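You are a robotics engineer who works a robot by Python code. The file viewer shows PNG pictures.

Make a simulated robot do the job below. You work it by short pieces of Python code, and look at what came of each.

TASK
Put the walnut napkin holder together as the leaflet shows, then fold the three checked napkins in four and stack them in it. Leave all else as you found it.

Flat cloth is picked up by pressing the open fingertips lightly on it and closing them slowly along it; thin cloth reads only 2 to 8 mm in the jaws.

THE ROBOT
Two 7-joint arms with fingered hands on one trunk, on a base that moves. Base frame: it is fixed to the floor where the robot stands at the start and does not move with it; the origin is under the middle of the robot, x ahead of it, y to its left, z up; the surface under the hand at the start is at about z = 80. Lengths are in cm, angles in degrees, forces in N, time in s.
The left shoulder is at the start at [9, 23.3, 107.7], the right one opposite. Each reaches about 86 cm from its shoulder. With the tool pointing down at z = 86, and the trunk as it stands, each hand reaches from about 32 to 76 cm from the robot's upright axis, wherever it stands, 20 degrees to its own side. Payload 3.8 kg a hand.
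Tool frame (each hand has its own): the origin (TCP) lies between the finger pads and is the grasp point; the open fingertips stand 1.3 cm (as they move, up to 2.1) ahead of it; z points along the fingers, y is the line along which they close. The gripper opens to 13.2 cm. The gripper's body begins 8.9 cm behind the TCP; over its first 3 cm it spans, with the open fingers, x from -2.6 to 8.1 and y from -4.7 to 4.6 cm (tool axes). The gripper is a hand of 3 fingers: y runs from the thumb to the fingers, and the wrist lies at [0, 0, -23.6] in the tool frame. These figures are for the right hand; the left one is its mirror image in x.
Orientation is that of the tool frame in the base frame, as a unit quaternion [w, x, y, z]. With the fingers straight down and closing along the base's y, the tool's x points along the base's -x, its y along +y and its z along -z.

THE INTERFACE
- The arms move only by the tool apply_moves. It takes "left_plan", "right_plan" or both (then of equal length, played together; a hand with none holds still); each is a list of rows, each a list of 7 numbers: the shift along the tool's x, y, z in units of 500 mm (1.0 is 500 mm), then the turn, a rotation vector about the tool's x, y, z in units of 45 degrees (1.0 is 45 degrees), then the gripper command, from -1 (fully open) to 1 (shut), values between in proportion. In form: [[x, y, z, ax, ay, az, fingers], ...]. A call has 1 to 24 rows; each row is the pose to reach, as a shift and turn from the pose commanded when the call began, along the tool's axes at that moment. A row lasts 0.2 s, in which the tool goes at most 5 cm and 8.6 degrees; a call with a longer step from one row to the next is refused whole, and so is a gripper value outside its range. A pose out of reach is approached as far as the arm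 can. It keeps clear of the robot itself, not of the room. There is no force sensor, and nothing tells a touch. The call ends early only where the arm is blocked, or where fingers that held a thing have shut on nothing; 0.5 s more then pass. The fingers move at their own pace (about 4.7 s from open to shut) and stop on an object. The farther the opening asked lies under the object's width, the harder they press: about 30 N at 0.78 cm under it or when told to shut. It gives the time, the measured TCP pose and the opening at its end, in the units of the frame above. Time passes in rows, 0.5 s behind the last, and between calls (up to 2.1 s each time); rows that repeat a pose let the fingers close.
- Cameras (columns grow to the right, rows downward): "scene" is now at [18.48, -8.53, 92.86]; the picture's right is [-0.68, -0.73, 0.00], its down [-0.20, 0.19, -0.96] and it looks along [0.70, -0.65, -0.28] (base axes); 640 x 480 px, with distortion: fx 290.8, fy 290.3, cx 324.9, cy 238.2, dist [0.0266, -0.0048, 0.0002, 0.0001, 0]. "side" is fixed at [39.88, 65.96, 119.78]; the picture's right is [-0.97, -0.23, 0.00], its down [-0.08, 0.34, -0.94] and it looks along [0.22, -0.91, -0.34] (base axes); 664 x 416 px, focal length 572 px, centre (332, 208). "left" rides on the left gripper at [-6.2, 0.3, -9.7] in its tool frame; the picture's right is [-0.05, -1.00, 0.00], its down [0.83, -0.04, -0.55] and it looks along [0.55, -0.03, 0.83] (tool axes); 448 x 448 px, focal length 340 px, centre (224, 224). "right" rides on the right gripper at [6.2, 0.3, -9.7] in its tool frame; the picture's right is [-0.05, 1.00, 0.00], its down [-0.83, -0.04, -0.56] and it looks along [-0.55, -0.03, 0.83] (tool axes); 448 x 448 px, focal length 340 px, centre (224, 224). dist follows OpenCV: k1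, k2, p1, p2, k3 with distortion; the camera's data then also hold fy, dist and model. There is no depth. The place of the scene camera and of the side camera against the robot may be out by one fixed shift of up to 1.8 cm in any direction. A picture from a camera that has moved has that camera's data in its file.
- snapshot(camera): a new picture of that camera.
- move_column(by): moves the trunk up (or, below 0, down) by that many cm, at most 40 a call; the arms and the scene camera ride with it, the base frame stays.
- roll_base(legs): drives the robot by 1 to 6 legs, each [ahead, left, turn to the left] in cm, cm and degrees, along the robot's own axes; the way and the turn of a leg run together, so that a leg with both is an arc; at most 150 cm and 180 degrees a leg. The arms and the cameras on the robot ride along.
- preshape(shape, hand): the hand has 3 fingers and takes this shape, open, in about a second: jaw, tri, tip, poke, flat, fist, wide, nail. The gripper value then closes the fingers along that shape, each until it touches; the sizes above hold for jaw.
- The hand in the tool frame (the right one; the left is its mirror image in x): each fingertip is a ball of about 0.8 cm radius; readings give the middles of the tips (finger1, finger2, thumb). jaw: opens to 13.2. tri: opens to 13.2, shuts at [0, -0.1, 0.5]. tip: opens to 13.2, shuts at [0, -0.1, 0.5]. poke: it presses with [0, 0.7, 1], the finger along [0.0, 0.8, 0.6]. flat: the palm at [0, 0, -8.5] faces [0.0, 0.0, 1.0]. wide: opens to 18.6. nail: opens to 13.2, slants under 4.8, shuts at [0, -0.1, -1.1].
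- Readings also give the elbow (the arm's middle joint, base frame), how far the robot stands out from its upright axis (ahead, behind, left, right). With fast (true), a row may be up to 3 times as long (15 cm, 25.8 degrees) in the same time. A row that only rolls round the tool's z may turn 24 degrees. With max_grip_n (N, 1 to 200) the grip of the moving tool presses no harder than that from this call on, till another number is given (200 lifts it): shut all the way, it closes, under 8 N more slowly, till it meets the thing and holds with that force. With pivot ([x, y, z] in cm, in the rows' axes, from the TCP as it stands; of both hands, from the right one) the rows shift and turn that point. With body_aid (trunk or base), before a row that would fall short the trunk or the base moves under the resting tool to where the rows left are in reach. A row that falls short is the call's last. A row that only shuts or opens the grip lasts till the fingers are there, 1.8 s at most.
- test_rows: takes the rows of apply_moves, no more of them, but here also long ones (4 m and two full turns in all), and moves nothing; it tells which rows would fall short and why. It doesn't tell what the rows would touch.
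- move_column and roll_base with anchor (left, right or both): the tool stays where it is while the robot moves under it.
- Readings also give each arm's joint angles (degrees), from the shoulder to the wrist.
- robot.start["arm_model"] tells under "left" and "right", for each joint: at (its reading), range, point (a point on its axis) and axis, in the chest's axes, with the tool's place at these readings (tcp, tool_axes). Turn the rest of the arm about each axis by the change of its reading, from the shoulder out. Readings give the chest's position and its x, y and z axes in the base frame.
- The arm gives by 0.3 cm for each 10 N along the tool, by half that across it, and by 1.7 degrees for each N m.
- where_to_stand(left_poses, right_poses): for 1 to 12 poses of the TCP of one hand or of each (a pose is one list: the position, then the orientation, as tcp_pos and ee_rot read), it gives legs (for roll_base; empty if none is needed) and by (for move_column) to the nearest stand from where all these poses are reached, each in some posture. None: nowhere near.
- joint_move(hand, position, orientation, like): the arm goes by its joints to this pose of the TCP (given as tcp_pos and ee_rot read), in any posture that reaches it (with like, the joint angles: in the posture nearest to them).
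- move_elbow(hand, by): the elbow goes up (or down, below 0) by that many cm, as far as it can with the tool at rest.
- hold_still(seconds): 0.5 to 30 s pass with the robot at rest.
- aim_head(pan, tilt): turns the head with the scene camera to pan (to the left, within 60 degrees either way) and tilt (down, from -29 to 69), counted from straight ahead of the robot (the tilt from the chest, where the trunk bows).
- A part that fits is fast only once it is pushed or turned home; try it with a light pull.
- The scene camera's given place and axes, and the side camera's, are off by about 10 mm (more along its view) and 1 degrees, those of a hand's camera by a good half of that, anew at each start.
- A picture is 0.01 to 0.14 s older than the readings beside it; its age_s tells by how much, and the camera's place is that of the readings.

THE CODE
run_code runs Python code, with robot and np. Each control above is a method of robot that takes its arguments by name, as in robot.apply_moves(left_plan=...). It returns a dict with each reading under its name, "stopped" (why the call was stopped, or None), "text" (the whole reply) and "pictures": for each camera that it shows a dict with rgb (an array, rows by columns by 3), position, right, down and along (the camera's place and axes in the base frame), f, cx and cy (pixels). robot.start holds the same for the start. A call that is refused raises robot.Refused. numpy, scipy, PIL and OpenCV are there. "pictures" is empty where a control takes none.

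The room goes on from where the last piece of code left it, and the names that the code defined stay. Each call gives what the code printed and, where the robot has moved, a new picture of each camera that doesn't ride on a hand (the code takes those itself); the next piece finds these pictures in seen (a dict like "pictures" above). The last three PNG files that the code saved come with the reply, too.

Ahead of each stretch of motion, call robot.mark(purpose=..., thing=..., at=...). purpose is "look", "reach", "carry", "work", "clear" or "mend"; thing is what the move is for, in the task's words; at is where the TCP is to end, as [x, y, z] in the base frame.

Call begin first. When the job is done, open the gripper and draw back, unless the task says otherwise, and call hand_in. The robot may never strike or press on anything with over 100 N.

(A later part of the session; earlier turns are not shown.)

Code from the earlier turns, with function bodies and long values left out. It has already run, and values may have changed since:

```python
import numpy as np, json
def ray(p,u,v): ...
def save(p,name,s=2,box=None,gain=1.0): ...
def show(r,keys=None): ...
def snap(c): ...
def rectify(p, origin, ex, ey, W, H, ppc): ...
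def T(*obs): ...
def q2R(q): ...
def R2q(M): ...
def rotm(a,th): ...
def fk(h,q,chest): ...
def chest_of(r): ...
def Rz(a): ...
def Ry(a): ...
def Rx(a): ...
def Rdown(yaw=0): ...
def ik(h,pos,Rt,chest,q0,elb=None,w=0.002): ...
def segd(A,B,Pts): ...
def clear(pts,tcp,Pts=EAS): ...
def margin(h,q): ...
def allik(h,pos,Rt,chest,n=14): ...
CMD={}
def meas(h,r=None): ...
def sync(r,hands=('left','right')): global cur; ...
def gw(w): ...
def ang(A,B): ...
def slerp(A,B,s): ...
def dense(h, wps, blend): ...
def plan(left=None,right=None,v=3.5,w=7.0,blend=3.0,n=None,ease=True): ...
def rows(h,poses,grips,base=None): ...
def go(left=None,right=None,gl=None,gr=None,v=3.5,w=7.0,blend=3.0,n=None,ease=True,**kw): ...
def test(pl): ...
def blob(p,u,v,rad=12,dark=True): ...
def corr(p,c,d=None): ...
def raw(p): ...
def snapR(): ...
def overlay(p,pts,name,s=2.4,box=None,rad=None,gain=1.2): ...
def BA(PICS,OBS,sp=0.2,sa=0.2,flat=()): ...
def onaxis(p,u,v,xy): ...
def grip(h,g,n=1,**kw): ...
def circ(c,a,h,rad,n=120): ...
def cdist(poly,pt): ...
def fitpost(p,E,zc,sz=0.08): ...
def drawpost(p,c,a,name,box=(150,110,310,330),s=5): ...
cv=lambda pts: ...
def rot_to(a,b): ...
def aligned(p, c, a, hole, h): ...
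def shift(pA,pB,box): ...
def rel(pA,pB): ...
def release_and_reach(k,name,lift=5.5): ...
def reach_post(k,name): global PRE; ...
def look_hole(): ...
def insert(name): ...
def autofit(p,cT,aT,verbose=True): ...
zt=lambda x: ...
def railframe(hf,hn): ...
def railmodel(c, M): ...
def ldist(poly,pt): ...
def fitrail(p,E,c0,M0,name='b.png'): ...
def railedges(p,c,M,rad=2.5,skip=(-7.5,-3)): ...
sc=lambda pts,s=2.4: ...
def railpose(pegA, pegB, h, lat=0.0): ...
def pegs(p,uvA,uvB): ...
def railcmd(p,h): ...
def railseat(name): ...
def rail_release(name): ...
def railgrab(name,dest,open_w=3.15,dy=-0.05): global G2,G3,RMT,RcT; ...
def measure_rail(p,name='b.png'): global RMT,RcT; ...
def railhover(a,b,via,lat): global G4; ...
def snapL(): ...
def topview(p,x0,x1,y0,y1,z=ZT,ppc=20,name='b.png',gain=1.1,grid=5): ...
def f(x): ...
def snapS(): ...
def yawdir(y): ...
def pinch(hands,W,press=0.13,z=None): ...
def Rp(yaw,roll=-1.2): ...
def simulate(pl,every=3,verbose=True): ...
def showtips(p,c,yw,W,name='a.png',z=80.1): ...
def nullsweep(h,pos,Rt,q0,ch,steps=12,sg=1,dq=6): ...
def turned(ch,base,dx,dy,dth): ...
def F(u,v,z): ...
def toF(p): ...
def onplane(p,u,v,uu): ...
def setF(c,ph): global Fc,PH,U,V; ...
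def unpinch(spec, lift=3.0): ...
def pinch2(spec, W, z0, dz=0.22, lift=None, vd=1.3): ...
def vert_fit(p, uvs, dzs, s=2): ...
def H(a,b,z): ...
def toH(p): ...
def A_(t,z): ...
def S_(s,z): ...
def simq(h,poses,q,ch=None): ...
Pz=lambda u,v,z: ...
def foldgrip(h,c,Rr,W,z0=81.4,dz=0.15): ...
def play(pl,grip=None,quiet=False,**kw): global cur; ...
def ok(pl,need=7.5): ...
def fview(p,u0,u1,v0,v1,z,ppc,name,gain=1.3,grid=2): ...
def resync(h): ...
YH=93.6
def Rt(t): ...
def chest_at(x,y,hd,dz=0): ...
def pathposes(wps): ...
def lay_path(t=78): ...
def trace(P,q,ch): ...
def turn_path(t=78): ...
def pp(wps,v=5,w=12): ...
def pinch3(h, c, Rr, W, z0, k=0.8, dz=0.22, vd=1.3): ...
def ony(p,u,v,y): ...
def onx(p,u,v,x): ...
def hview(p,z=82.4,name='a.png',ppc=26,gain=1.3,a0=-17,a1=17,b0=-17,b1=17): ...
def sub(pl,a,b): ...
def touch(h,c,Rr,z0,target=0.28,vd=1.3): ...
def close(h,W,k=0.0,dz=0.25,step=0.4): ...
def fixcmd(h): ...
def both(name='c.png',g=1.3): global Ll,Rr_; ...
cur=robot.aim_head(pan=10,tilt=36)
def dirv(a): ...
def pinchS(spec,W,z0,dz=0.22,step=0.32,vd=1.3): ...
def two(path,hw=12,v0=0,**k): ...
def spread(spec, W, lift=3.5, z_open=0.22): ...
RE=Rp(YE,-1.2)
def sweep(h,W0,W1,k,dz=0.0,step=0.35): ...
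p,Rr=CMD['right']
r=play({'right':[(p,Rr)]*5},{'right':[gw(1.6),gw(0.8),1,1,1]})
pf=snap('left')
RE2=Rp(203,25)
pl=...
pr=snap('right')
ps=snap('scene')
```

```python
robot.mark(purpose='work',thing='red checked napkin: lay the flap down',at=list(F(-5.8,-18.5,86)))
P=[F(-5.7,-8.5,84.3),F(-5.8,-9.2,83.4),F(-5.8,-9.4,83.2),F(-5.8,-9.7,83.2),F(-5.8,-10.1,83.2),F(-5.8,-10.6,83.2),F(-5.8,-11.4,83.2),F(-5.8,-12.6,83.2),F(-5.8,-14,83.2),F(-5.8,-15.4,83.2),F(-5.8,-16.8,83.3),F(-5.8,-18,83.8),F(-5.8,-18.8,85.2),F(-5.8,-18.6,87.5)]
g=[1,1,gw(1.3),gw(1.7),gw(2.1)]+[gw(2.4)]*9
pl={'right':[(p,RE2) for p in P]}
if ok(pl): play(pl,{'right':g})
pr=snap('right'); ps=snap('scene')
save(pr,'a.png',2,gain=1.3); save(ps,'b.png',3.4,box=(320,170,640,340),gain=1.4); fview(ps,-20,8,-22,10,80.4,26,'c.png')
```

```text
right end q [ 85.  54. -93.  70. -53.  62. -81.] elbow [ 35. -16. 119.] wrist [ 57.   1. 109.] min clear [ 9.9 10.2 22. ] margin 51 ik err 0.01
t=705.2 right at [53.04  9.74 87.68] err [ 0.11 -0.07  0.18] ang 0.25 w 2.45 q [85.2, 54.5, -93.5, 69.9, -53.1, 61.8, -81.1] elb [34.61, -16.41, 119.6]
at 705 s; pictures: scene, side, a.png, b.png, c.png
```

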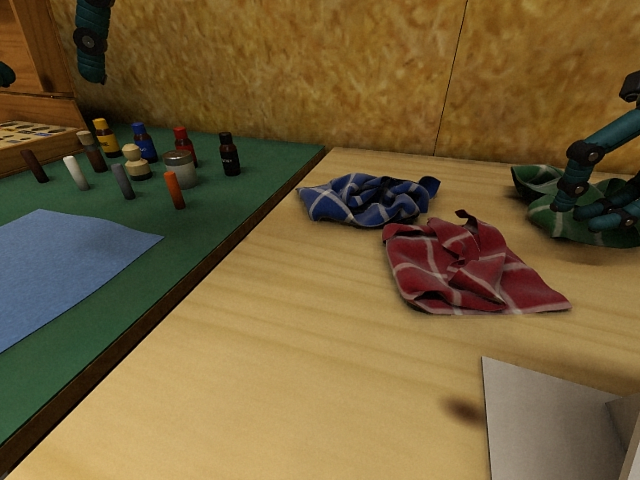

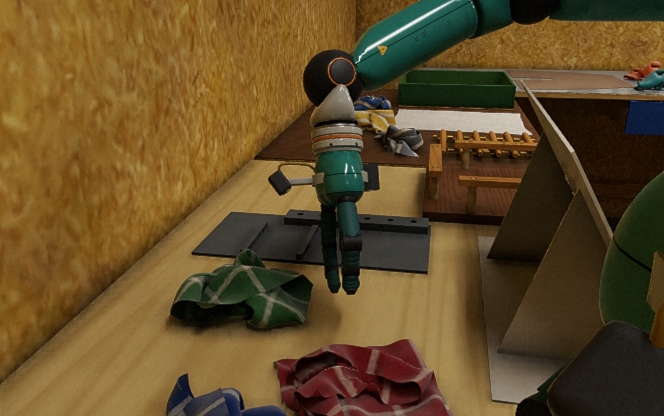

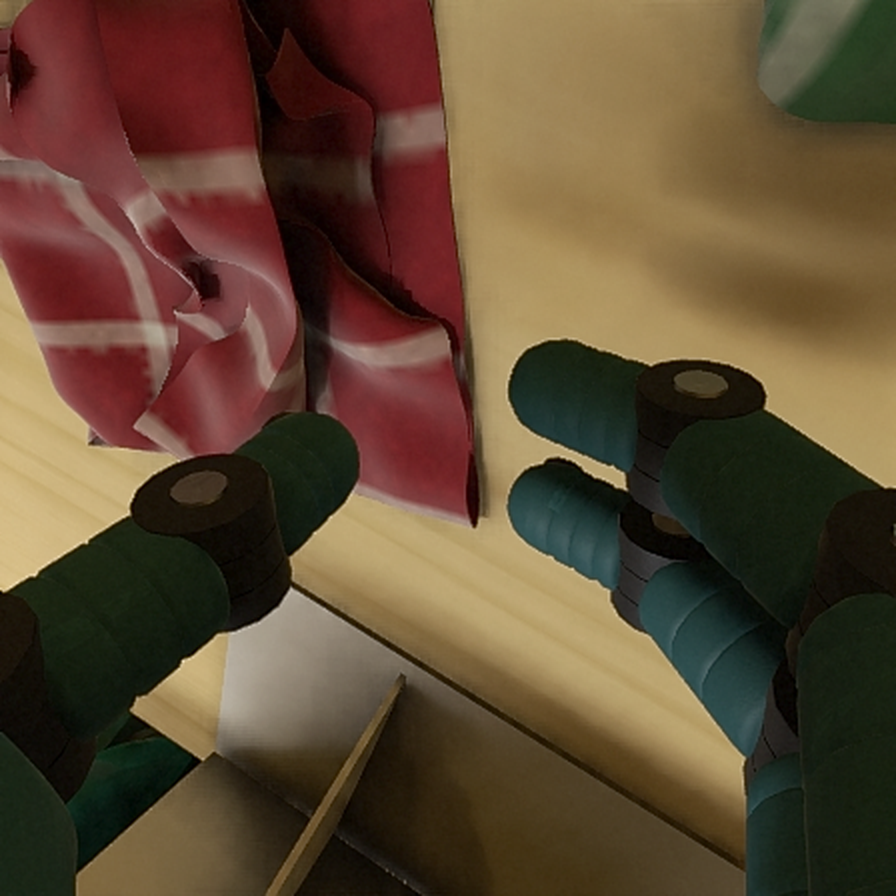

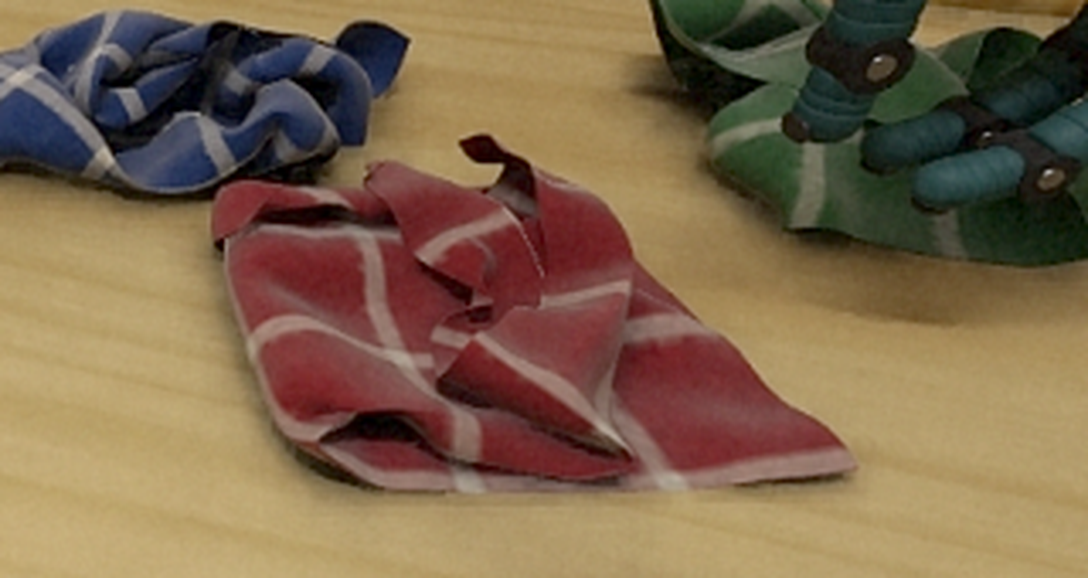

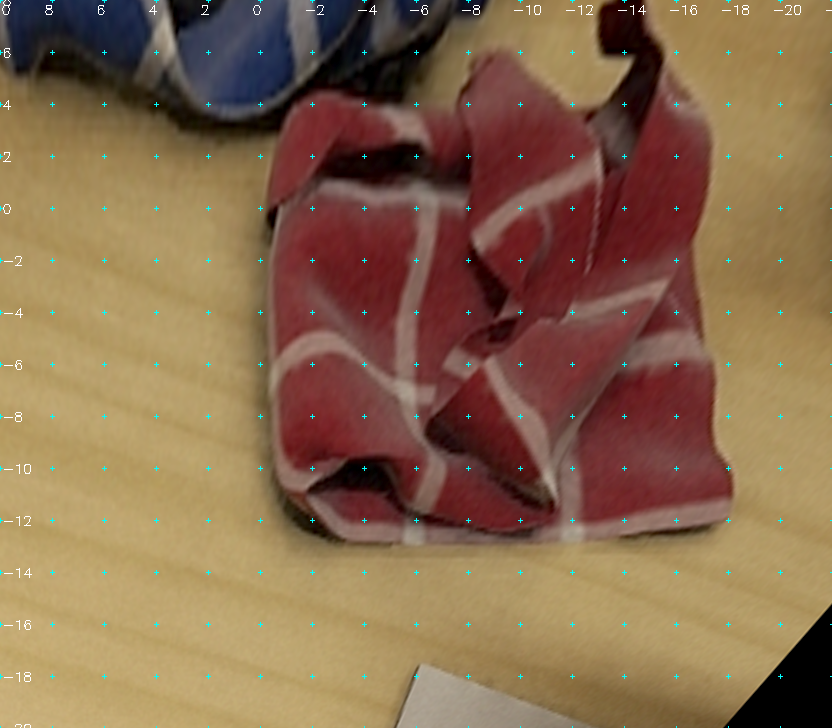

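```python
RE=Rp(203,-1.2)
robot.mark(purpose='reach',thing='red checked napkin, folded: its second fold',at=list(F(-6,-2,81.4)))
pl=plan(right=[(F(-5.9,-12,89.5),slerp(RE2,RE,0.4)),(F(-6,-2,87.5),RE)],v=3.0)
if ok(pl): play(pl,{'right':gw(6.0)})
pr=snap('right'); ps=snap('scene')
showtips(pr,F(-6,-2,0),203,6.0,'a.png',80.8); fview(pr,-16,4,-14,8,80.9,36,'b.png')
```

```text
right end q [ 104.   27. -108.   74.  -70.   63.  -40.] elbow [ 36.   1. 124.] wrist [ 46.  25. 111.] min clear [12.8 13.1 17.9] margin 39 ik err 0.0
t=707.1 right at [46.33 24.97 87.63] err [ 0.07 -0.04  0.13] ang 0.39 w 5.95 q [103.9, 27.4, -107.7, 74.5, -70.4, 62.5, -39.4] elb [35.57, 0.79, 124.49]
at 707 s; pictures: scene, side, a.png, b.png
```

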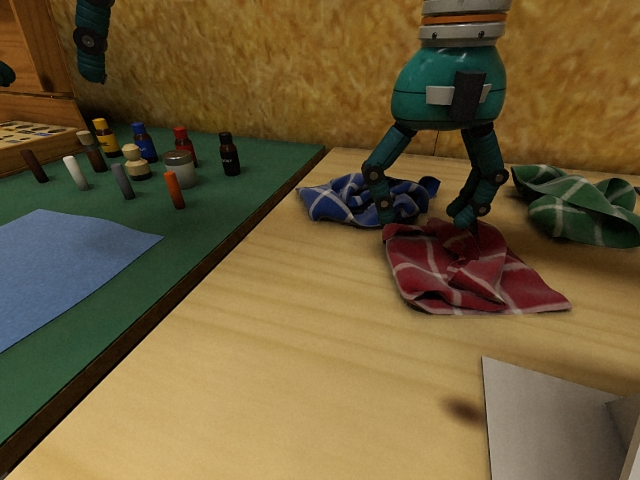

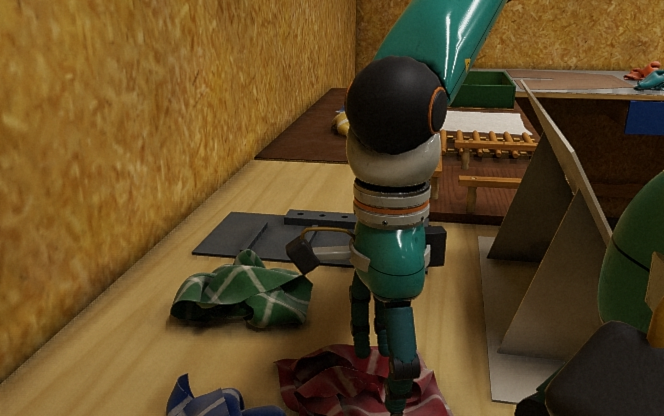

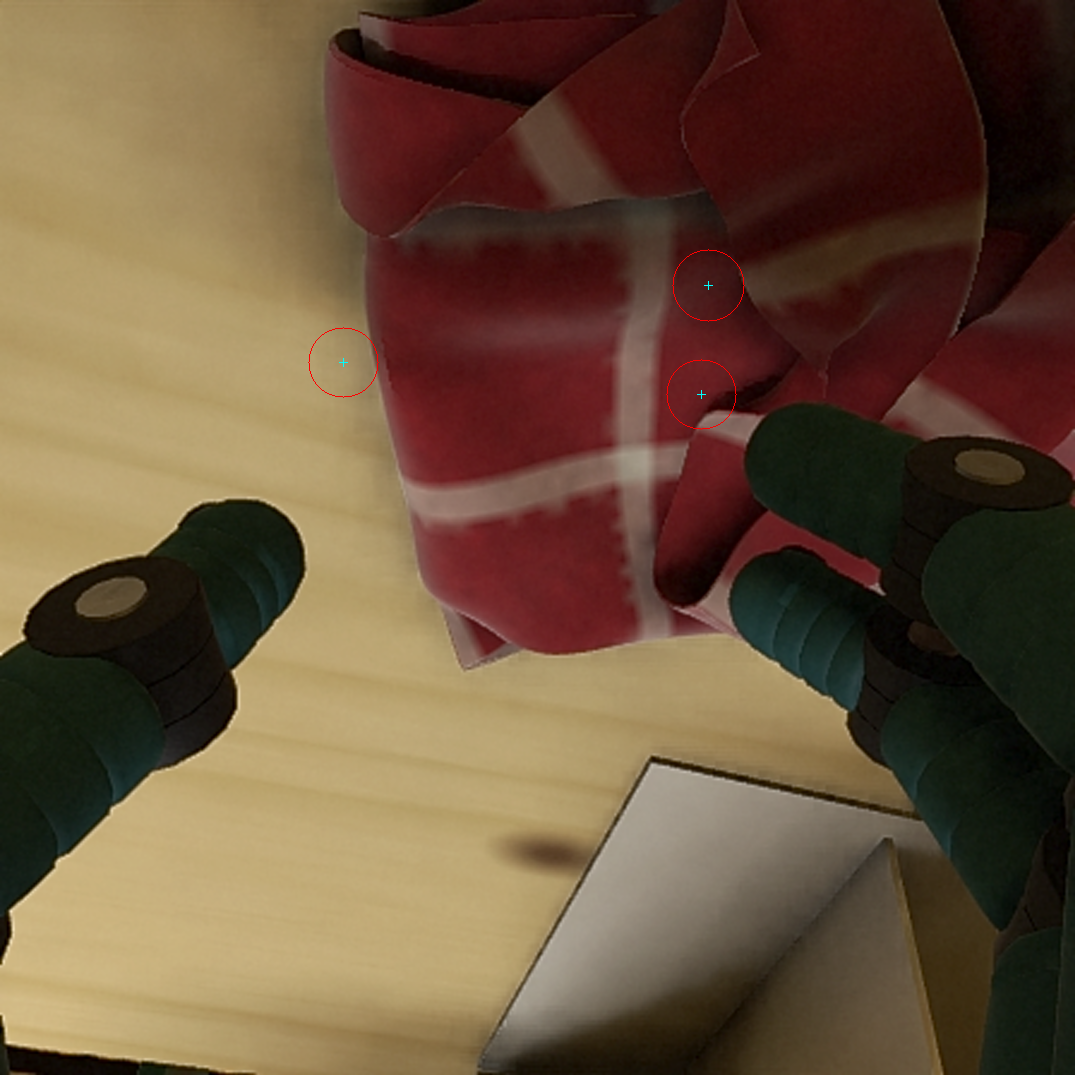

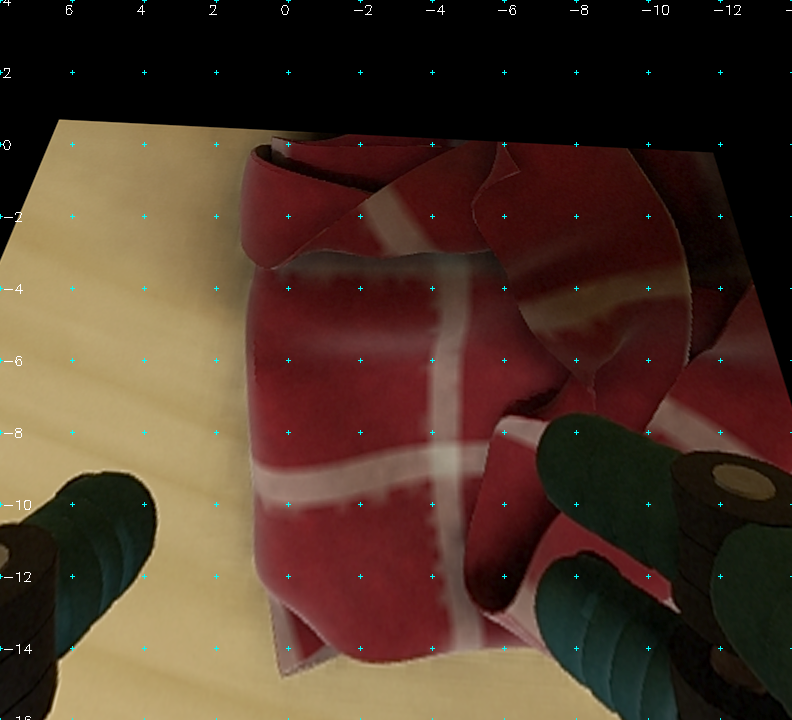

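```python
RG=Rp(203,-3.0)
robot.mark(purpose='reach',thing='red checked napkin, folded: grip its second fold',at=list(F(-6.7,-3.8,81.2)))
c=F(-6.7,-1.0,0)
pl=plan(right=[(np.r_[c[:2],83.6],RG),(np.r_[c[:2],81.35],RG)],v=1.5,blend=0.8)
play(pl,{'right':gw(5.5)}); print(cur['right_fingertips'])
pr=snap('right'); save(pr,'a.png',2,gain=1.4)
```

```text
t=708.6 right at [45.36 25.6  81.59] err [ 0.14 -0.06  0.24] ang 0.24 w 5.53 q [99.8, 21.4, -111.5, 70.4, -72.8, 58.4, -37.4] elb [35.29, 3.1, 120.91]
[[1.2, 3.5, 0.44], [-1.11, 3.46, 0.56], [-0.05, -3.69, 0.36]]
at 709 s; pictures: scene, side, a.png
```

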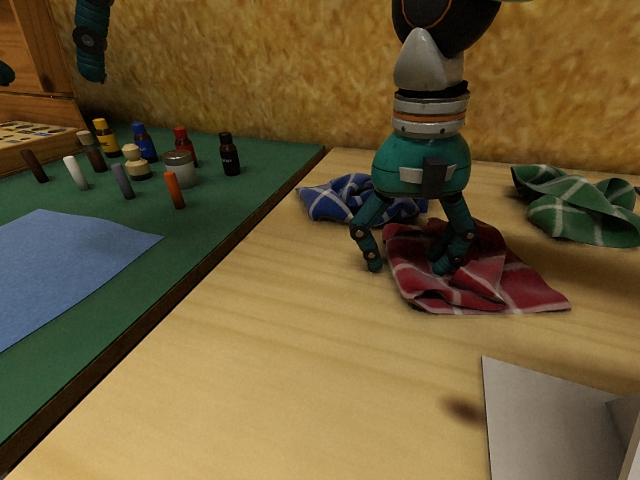

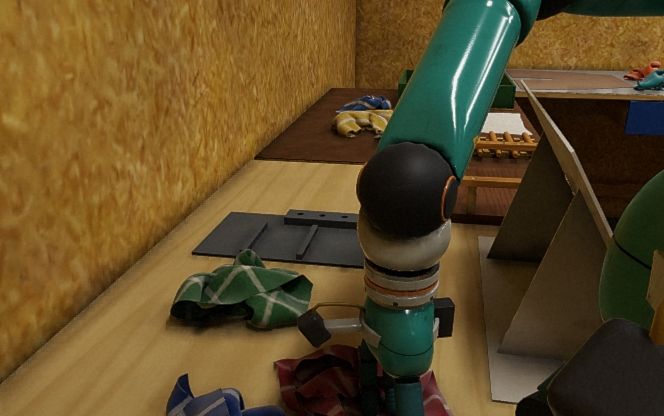

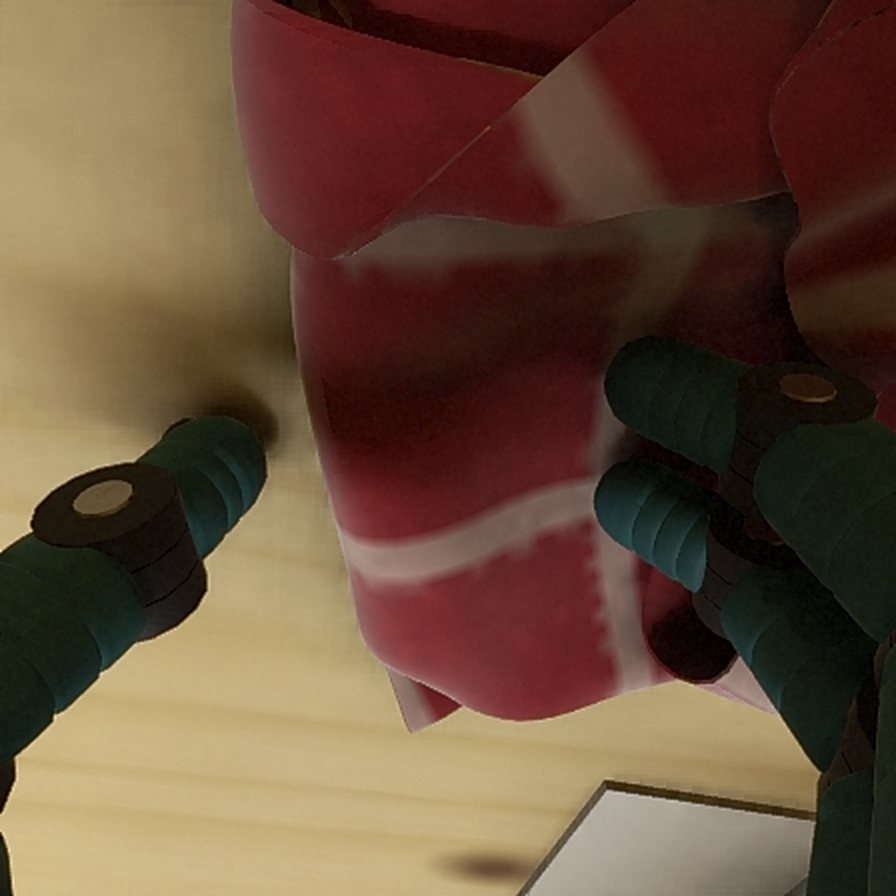

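```python
p,Rr=CMD['right']; play({'right':[(np.r_[p[:2],81.1],Rr)]},quiet=True); print(meas('right')[0],cur['right_fingertips'])
r=sweep('right',5.5,2.7,-1,dz=0.05,step=0.4); print(r['right_fingertips'])
pr=snap('right'); save(pr,'a.png',2,gain=1.4); ps=snap('scene'); save(ps,'b.png',3.4,box=(320,170,640,340),gain=1.4)
```

```text
[45.34 25.65 81.59] [[1.2, 3.5, 0.44], [-1.11, 3.46, 0.56], [-0.01, -3.61, 0.42]]
t=711.0 right at [45.98 24.26 81.6 ] err [ 0.21 -0.11  0.55] ang 0.38 w 2.58 q [99.4, 23.5, -111.7, 71.6, -73.3, 57.9, -38.3] elb [35.59, 2.02, 121.09]
[[1.21, 2.31, 0.62], [-1.23, 2.28, 0.61], [0.05, -1.98, 0.29]]
at 712 s; pictures: scene, side, a.png, b.png
```

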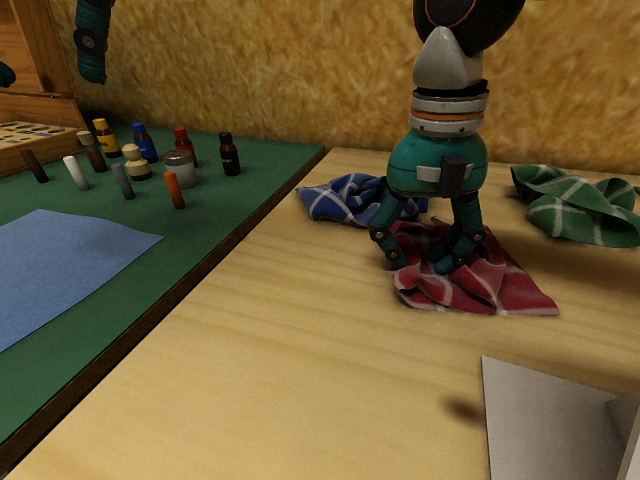

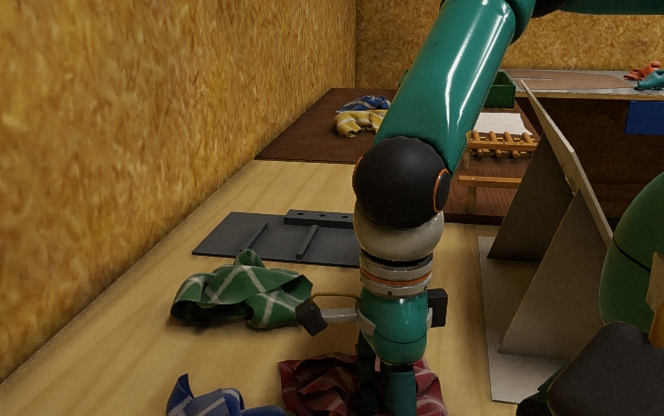

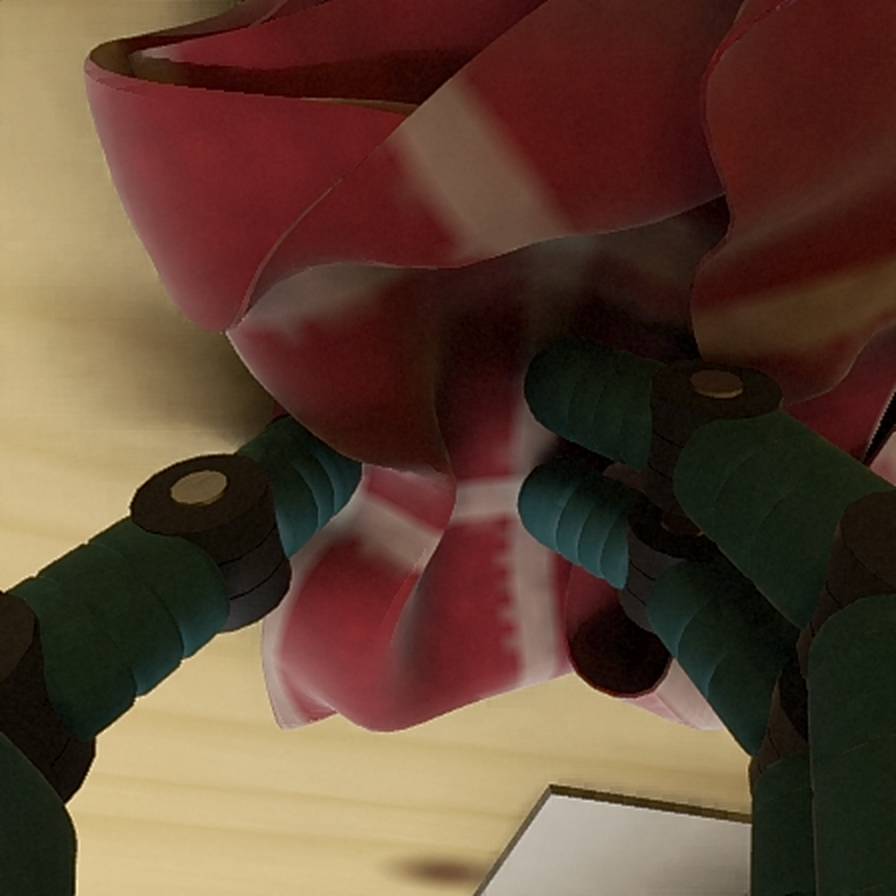

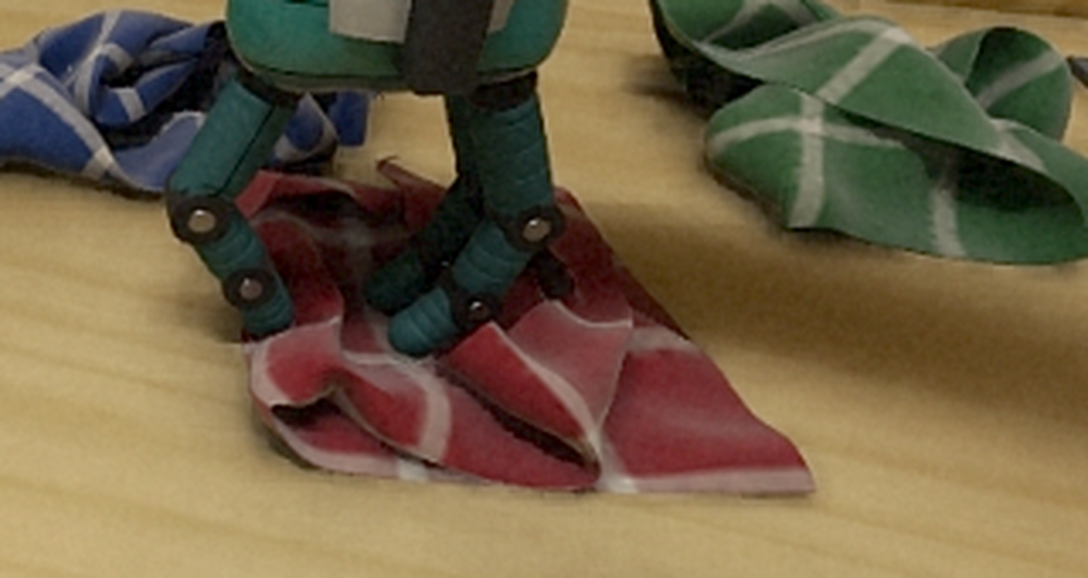

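```python
p,Rr=CMD['right']; play({'right':[(p+[0,0,0.05],RE)]},quiet=True)
r=close('right',2.7,k=-0.8,dz=0.1)
pr=snap('right'); save(pr,'a.png',2,gain=1.4); ps=snap('scene'); save(ps,'b.png',3.4,box=(320,170,640,340),gain=1.4); print(toF(meas('right')[0]))
```

```text
t=714.1 right at [46.36 23.33 81.37] err [0.11 0.1  0.37] ang 0.21 w 0.85 q [98.4, 25.8, -111.1, 72.7, -73.1, 56.7, -40.2] elb [35.9, 0.59, 120.89]
[[1.28, 0.56, 0.33], [-1.19, 0.71, 0.31], [0.0, -0.64, 0.04]]
[-6.6 -3.6 81.4]
at 714 s; pictures: scene, side, a.png, b.png
```

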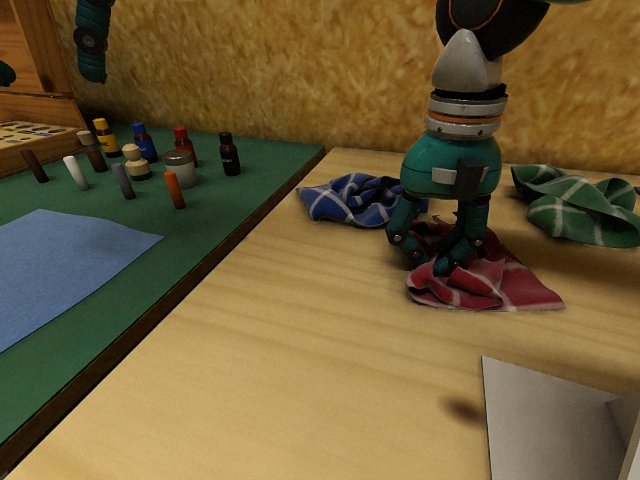

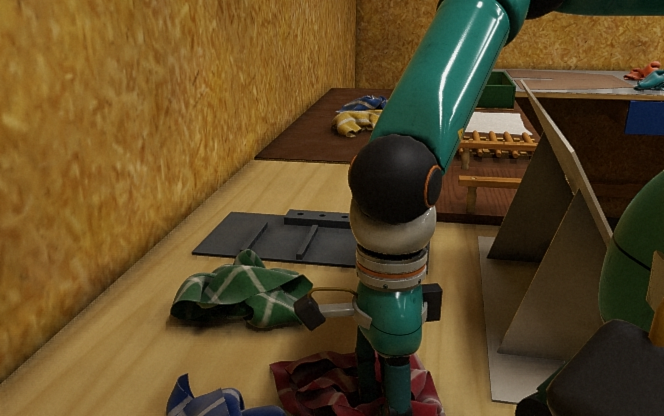

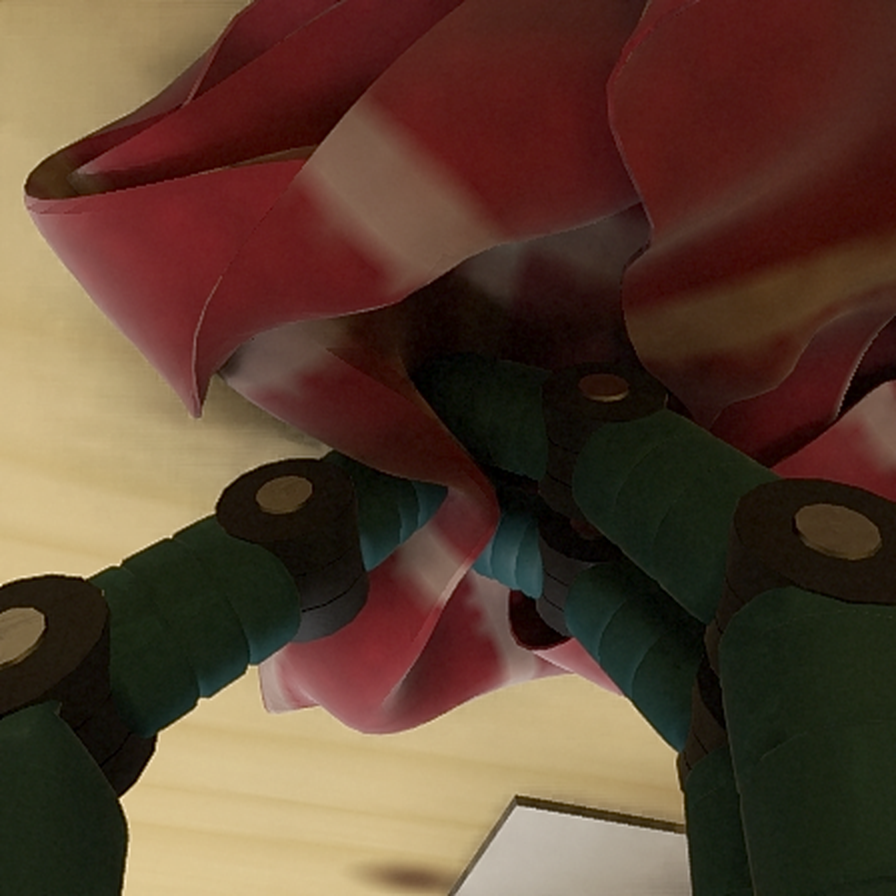

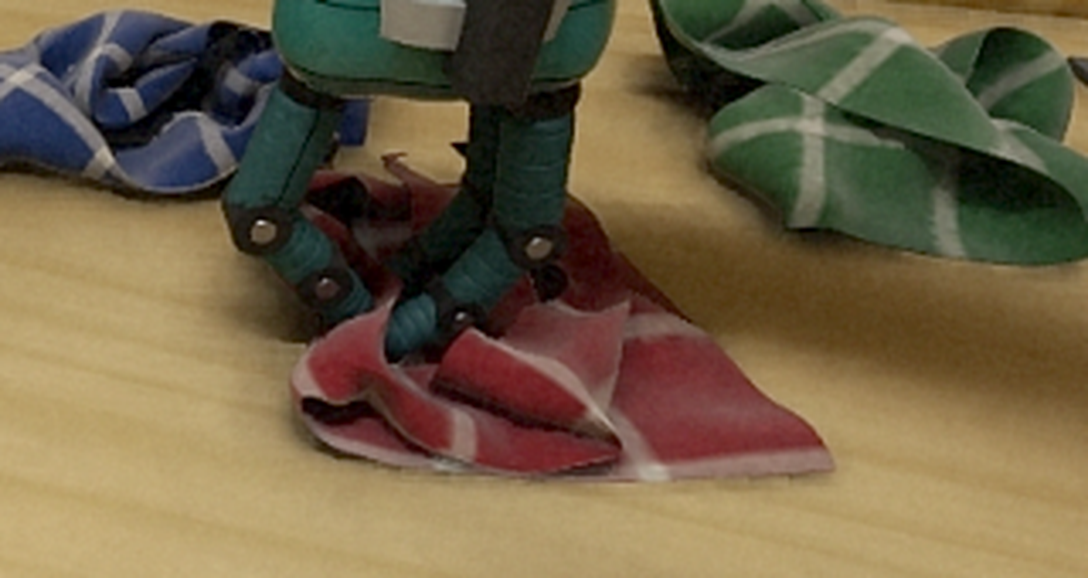

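```python
robot.mark(purpose='carry',thing='red checked napkin, folded in four',at=list(F(-6.6,-7,88)))
pl=plan(right=[(F(-6.6,-3.9,83.2),RE),(F(-6.6,-6.5,88),RE)],v=1.8)
if ok(pl): play(pl)
pr=snap('right'); save(pr,'a.png',2,gain=1.4); ps=snap('scene'); save(ps,'b.png',3.4,box=(320,150,640,340),gain=1.4); pd=snap('side'); save(pd,'c.png',4,box=(240,260,480,416),gain=1.4)
```

```text
right end q [ 104.   34. -109.   79.  -70.   61.  -42.] elbow [ 36.  -3. 126.] wrist [ 47.  21. 112.] min clear [13.7 11.7 17.2] margin 36 ik err 0.0
t=715.8 right at [47.58 20.61 88.16] err [ 0.12 -0.03  0.16] ang 0.05 w 0.72 q [104.0, 34.2, -108.8, 79.3, -70.8, 61.6, -42.0] elb [35.99, -2.91, 125.5]
at 717 s; pictures: scene, side, a.png, b.png, c.png
```

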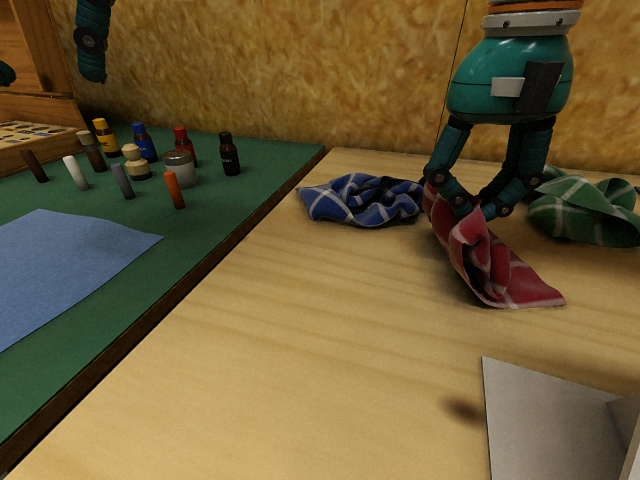

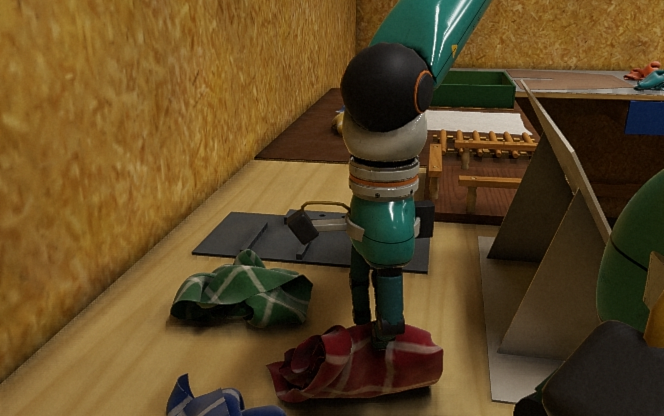

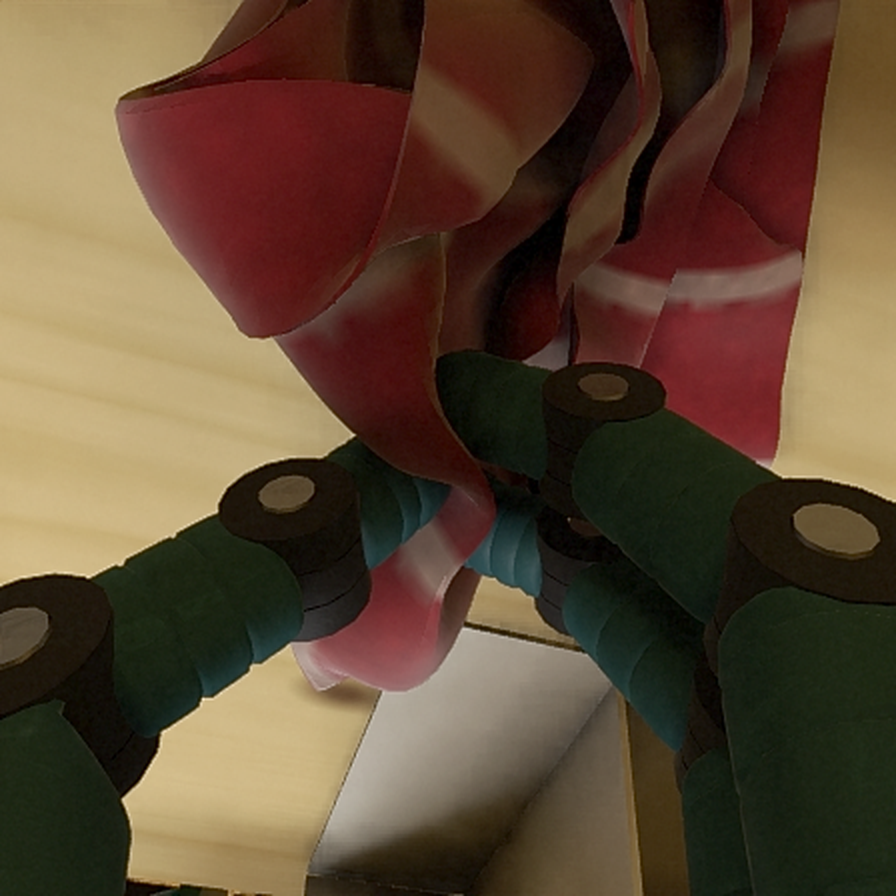

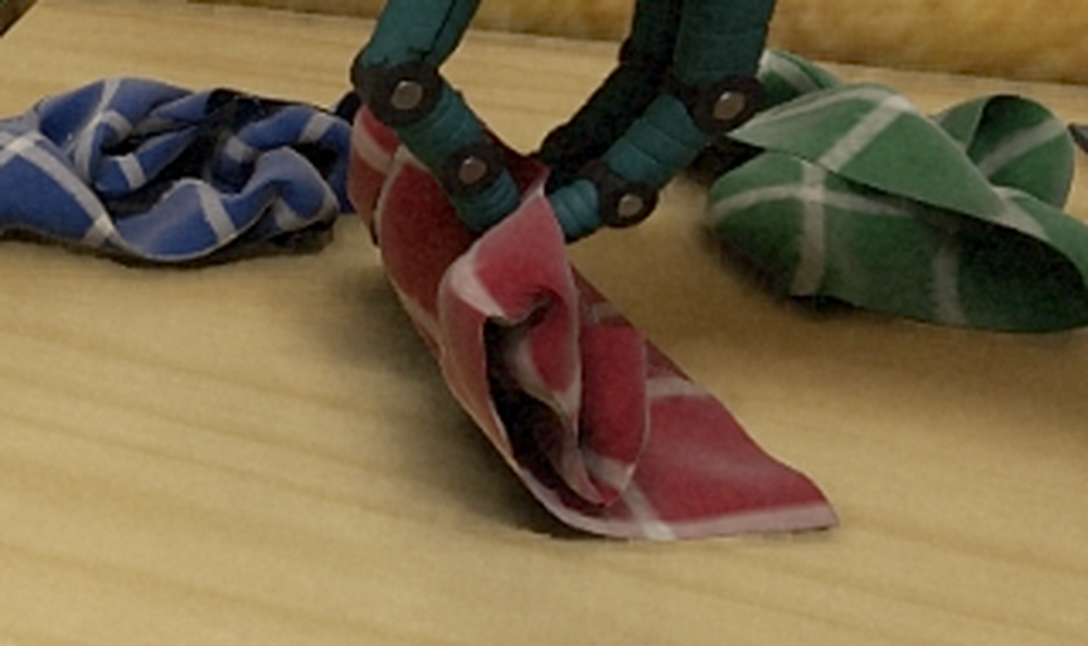

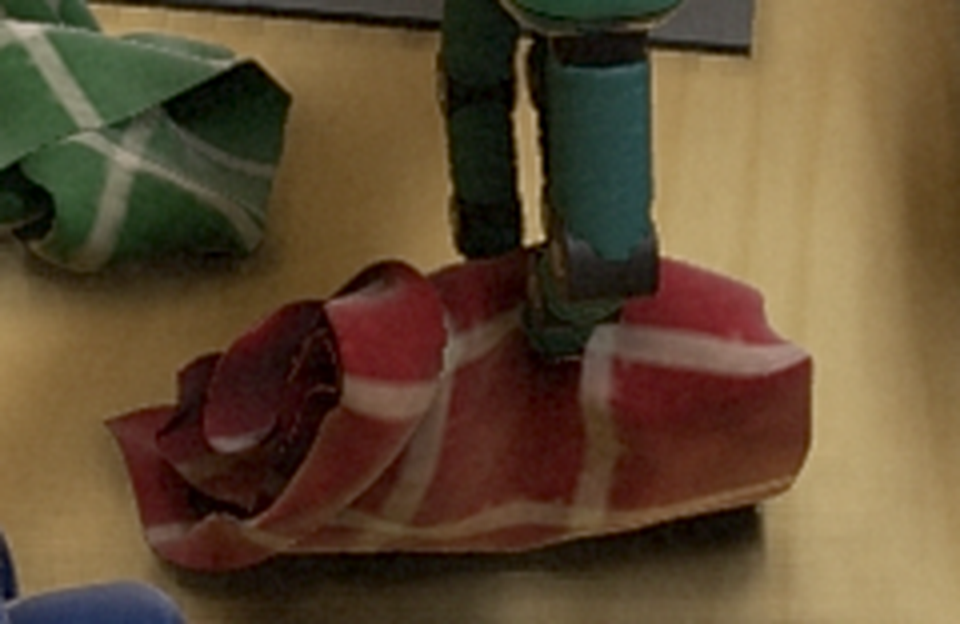

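```python
robot.mark(purpose='carry',thing='red checked napkin, folded in four',at=list(F(-5,-10.5,99.5)))
pl=plan(right=[(F(-6.4,-9.5,93),RE),(F(-5,-10.5,99.5),RE)],v=2.4)
if ok(pl): play(pl)
pr=snap('right'); save(pr,'a.png',2,gain=1.4); ps=snap('scene'); save(ps,'b.png',3.4,box=(380,60,640,320),gain=1.4); pd=snap('side'); save(pd,'c.png',4,box=(240,190,480,416),gain=1.4)
```

```text
right end q [ 112.   42. -105.   78.  -64.   73.  -50.] elbow [ 35.  -6. 131.] wrist [ 50.  18. 123.] min clear [17.5 15.9 17.4] margin 38 ik err 0.01
t=719.5 right at [50.52 17.58 99.67] err [ 0.02 -0.    0.17] ang 0.14 w 0.72 q [112.4, 42.4, -105.2, 77.8, -63.8, 73.0, -50.3] elb [34.7, -6.21, 131.1]
at 721 s; pictures: scene, side, a.png, b.png, c.png
```

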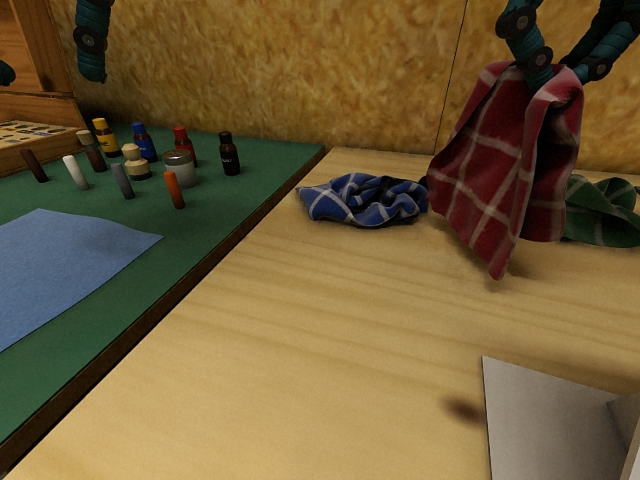

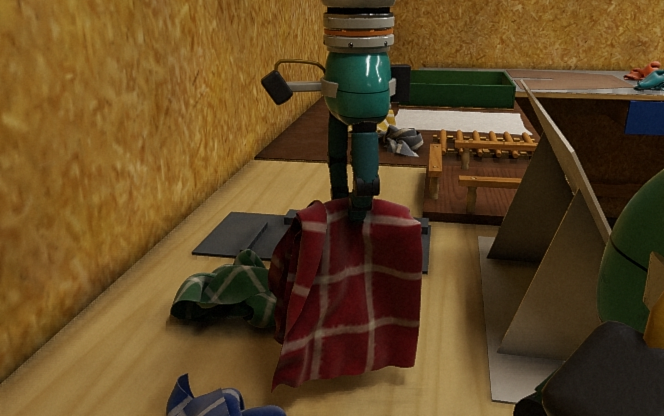

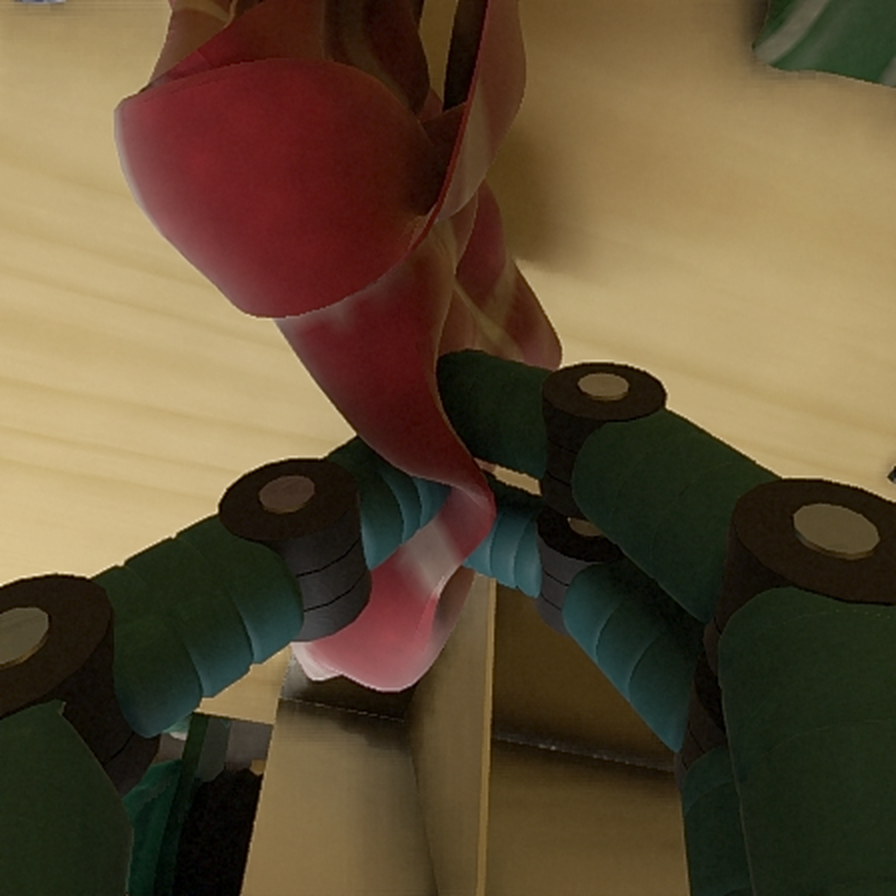

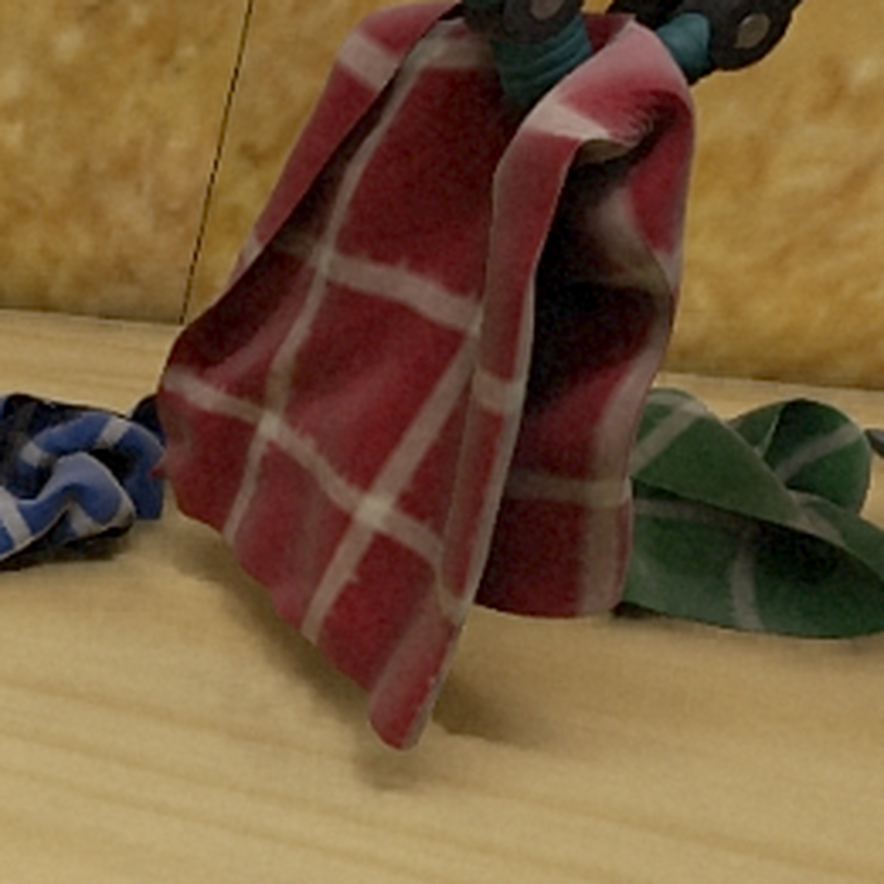

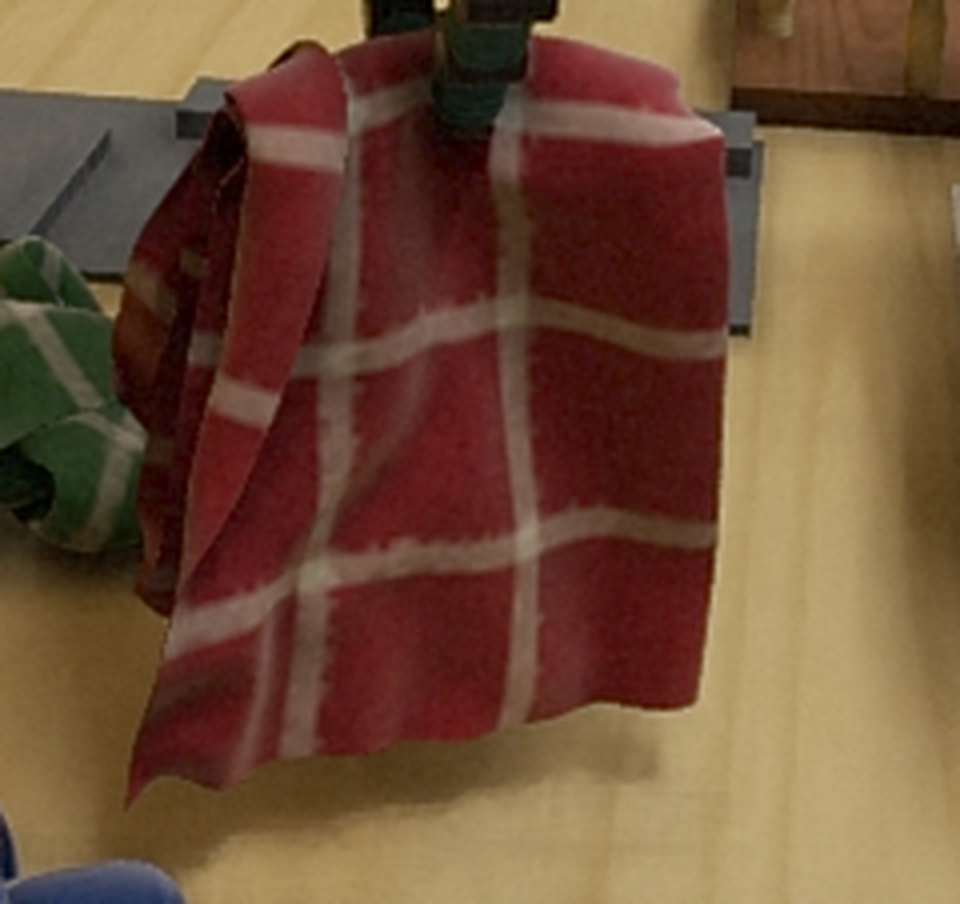

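```python
def tr2(a,b):
    o1,d1=ray(*a); o2,d2=ray(*b); A=np.c_[d1,-d2]; t=np.linalg.lstsq(A,o2-o1,rcond=None)[0]; p1=o1+d1*t[0]; p2=o2+d2*t[1]; return (p1+p2)/2,np.linalg.norm(p1-p2)
for nm,a,b in [('thumb tip',(380+540/3.4,60+65/3.4),(240+470/4,190+100/4)),('near low',(380+400/3.4,60+748/3.4),(240+697/4,190+705/4)),('far low',(380+155/3.4,60+475/3.4),(240+128/4,190+806/4)),('near top',(380+600/3.4,60+138/3.4),(240+718/4,190+132/4))]:
    p,e=tr2((ps,*a),(pd,*b)); print(nm,toF(p),round(e,2))
RH=Rp(YH,-1.2); print(YH)
for zc in (110,113,116):
    pl=plan(right=[(np.array([50,8,zc-2.]),Rp(190)),(np.array([48.5,-15,zc]),Rp(150)),(np.array([39,-38,zc]),Rp(112)),(H(-7,0,109),RH),(H(-10,0,102),RH),(H(-8,0,95),RH),(H(2,0,84),RH)],v=3.5)
    print(zc,ok(pl),len(pl['right']))
```

```text
thumb tip [ -6.2  -9.3 101. ] 0.55
near low [-12.3  -8.7  84.6] 0.09
far low [ 2.3 -5.9 85.5] 0.21
near top [-11.6  -7.6 100.5] 0.65
93.6
right end q [  91.  103. -139.   75.  -49.   47.  -26.] elbow [ 16. -35. 127.] wrist [ 36. -46. 108.] min clear [21.9 19.8 12.8] margin 3 ik err 0.01
110 True 32
right end q [  91.  103. -139.   75.  -49.   47.  -26.] elbow [ 16. -35. 127.] wrist [ 36. -46. 108.] min clear [21.9 19.8 13.7] margin 3 ik err 0.01
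113 True 33
right end q [  91.  103. -139.   75.  -49.   47.  -26.] elbow [ 16. -35. 127.] wrist [ 36. -46. 108.] min clear [21.9 19.8 15.2] margin 2 ik err 0.01
116 True 34
at 724 s; pictures: scene, side
```

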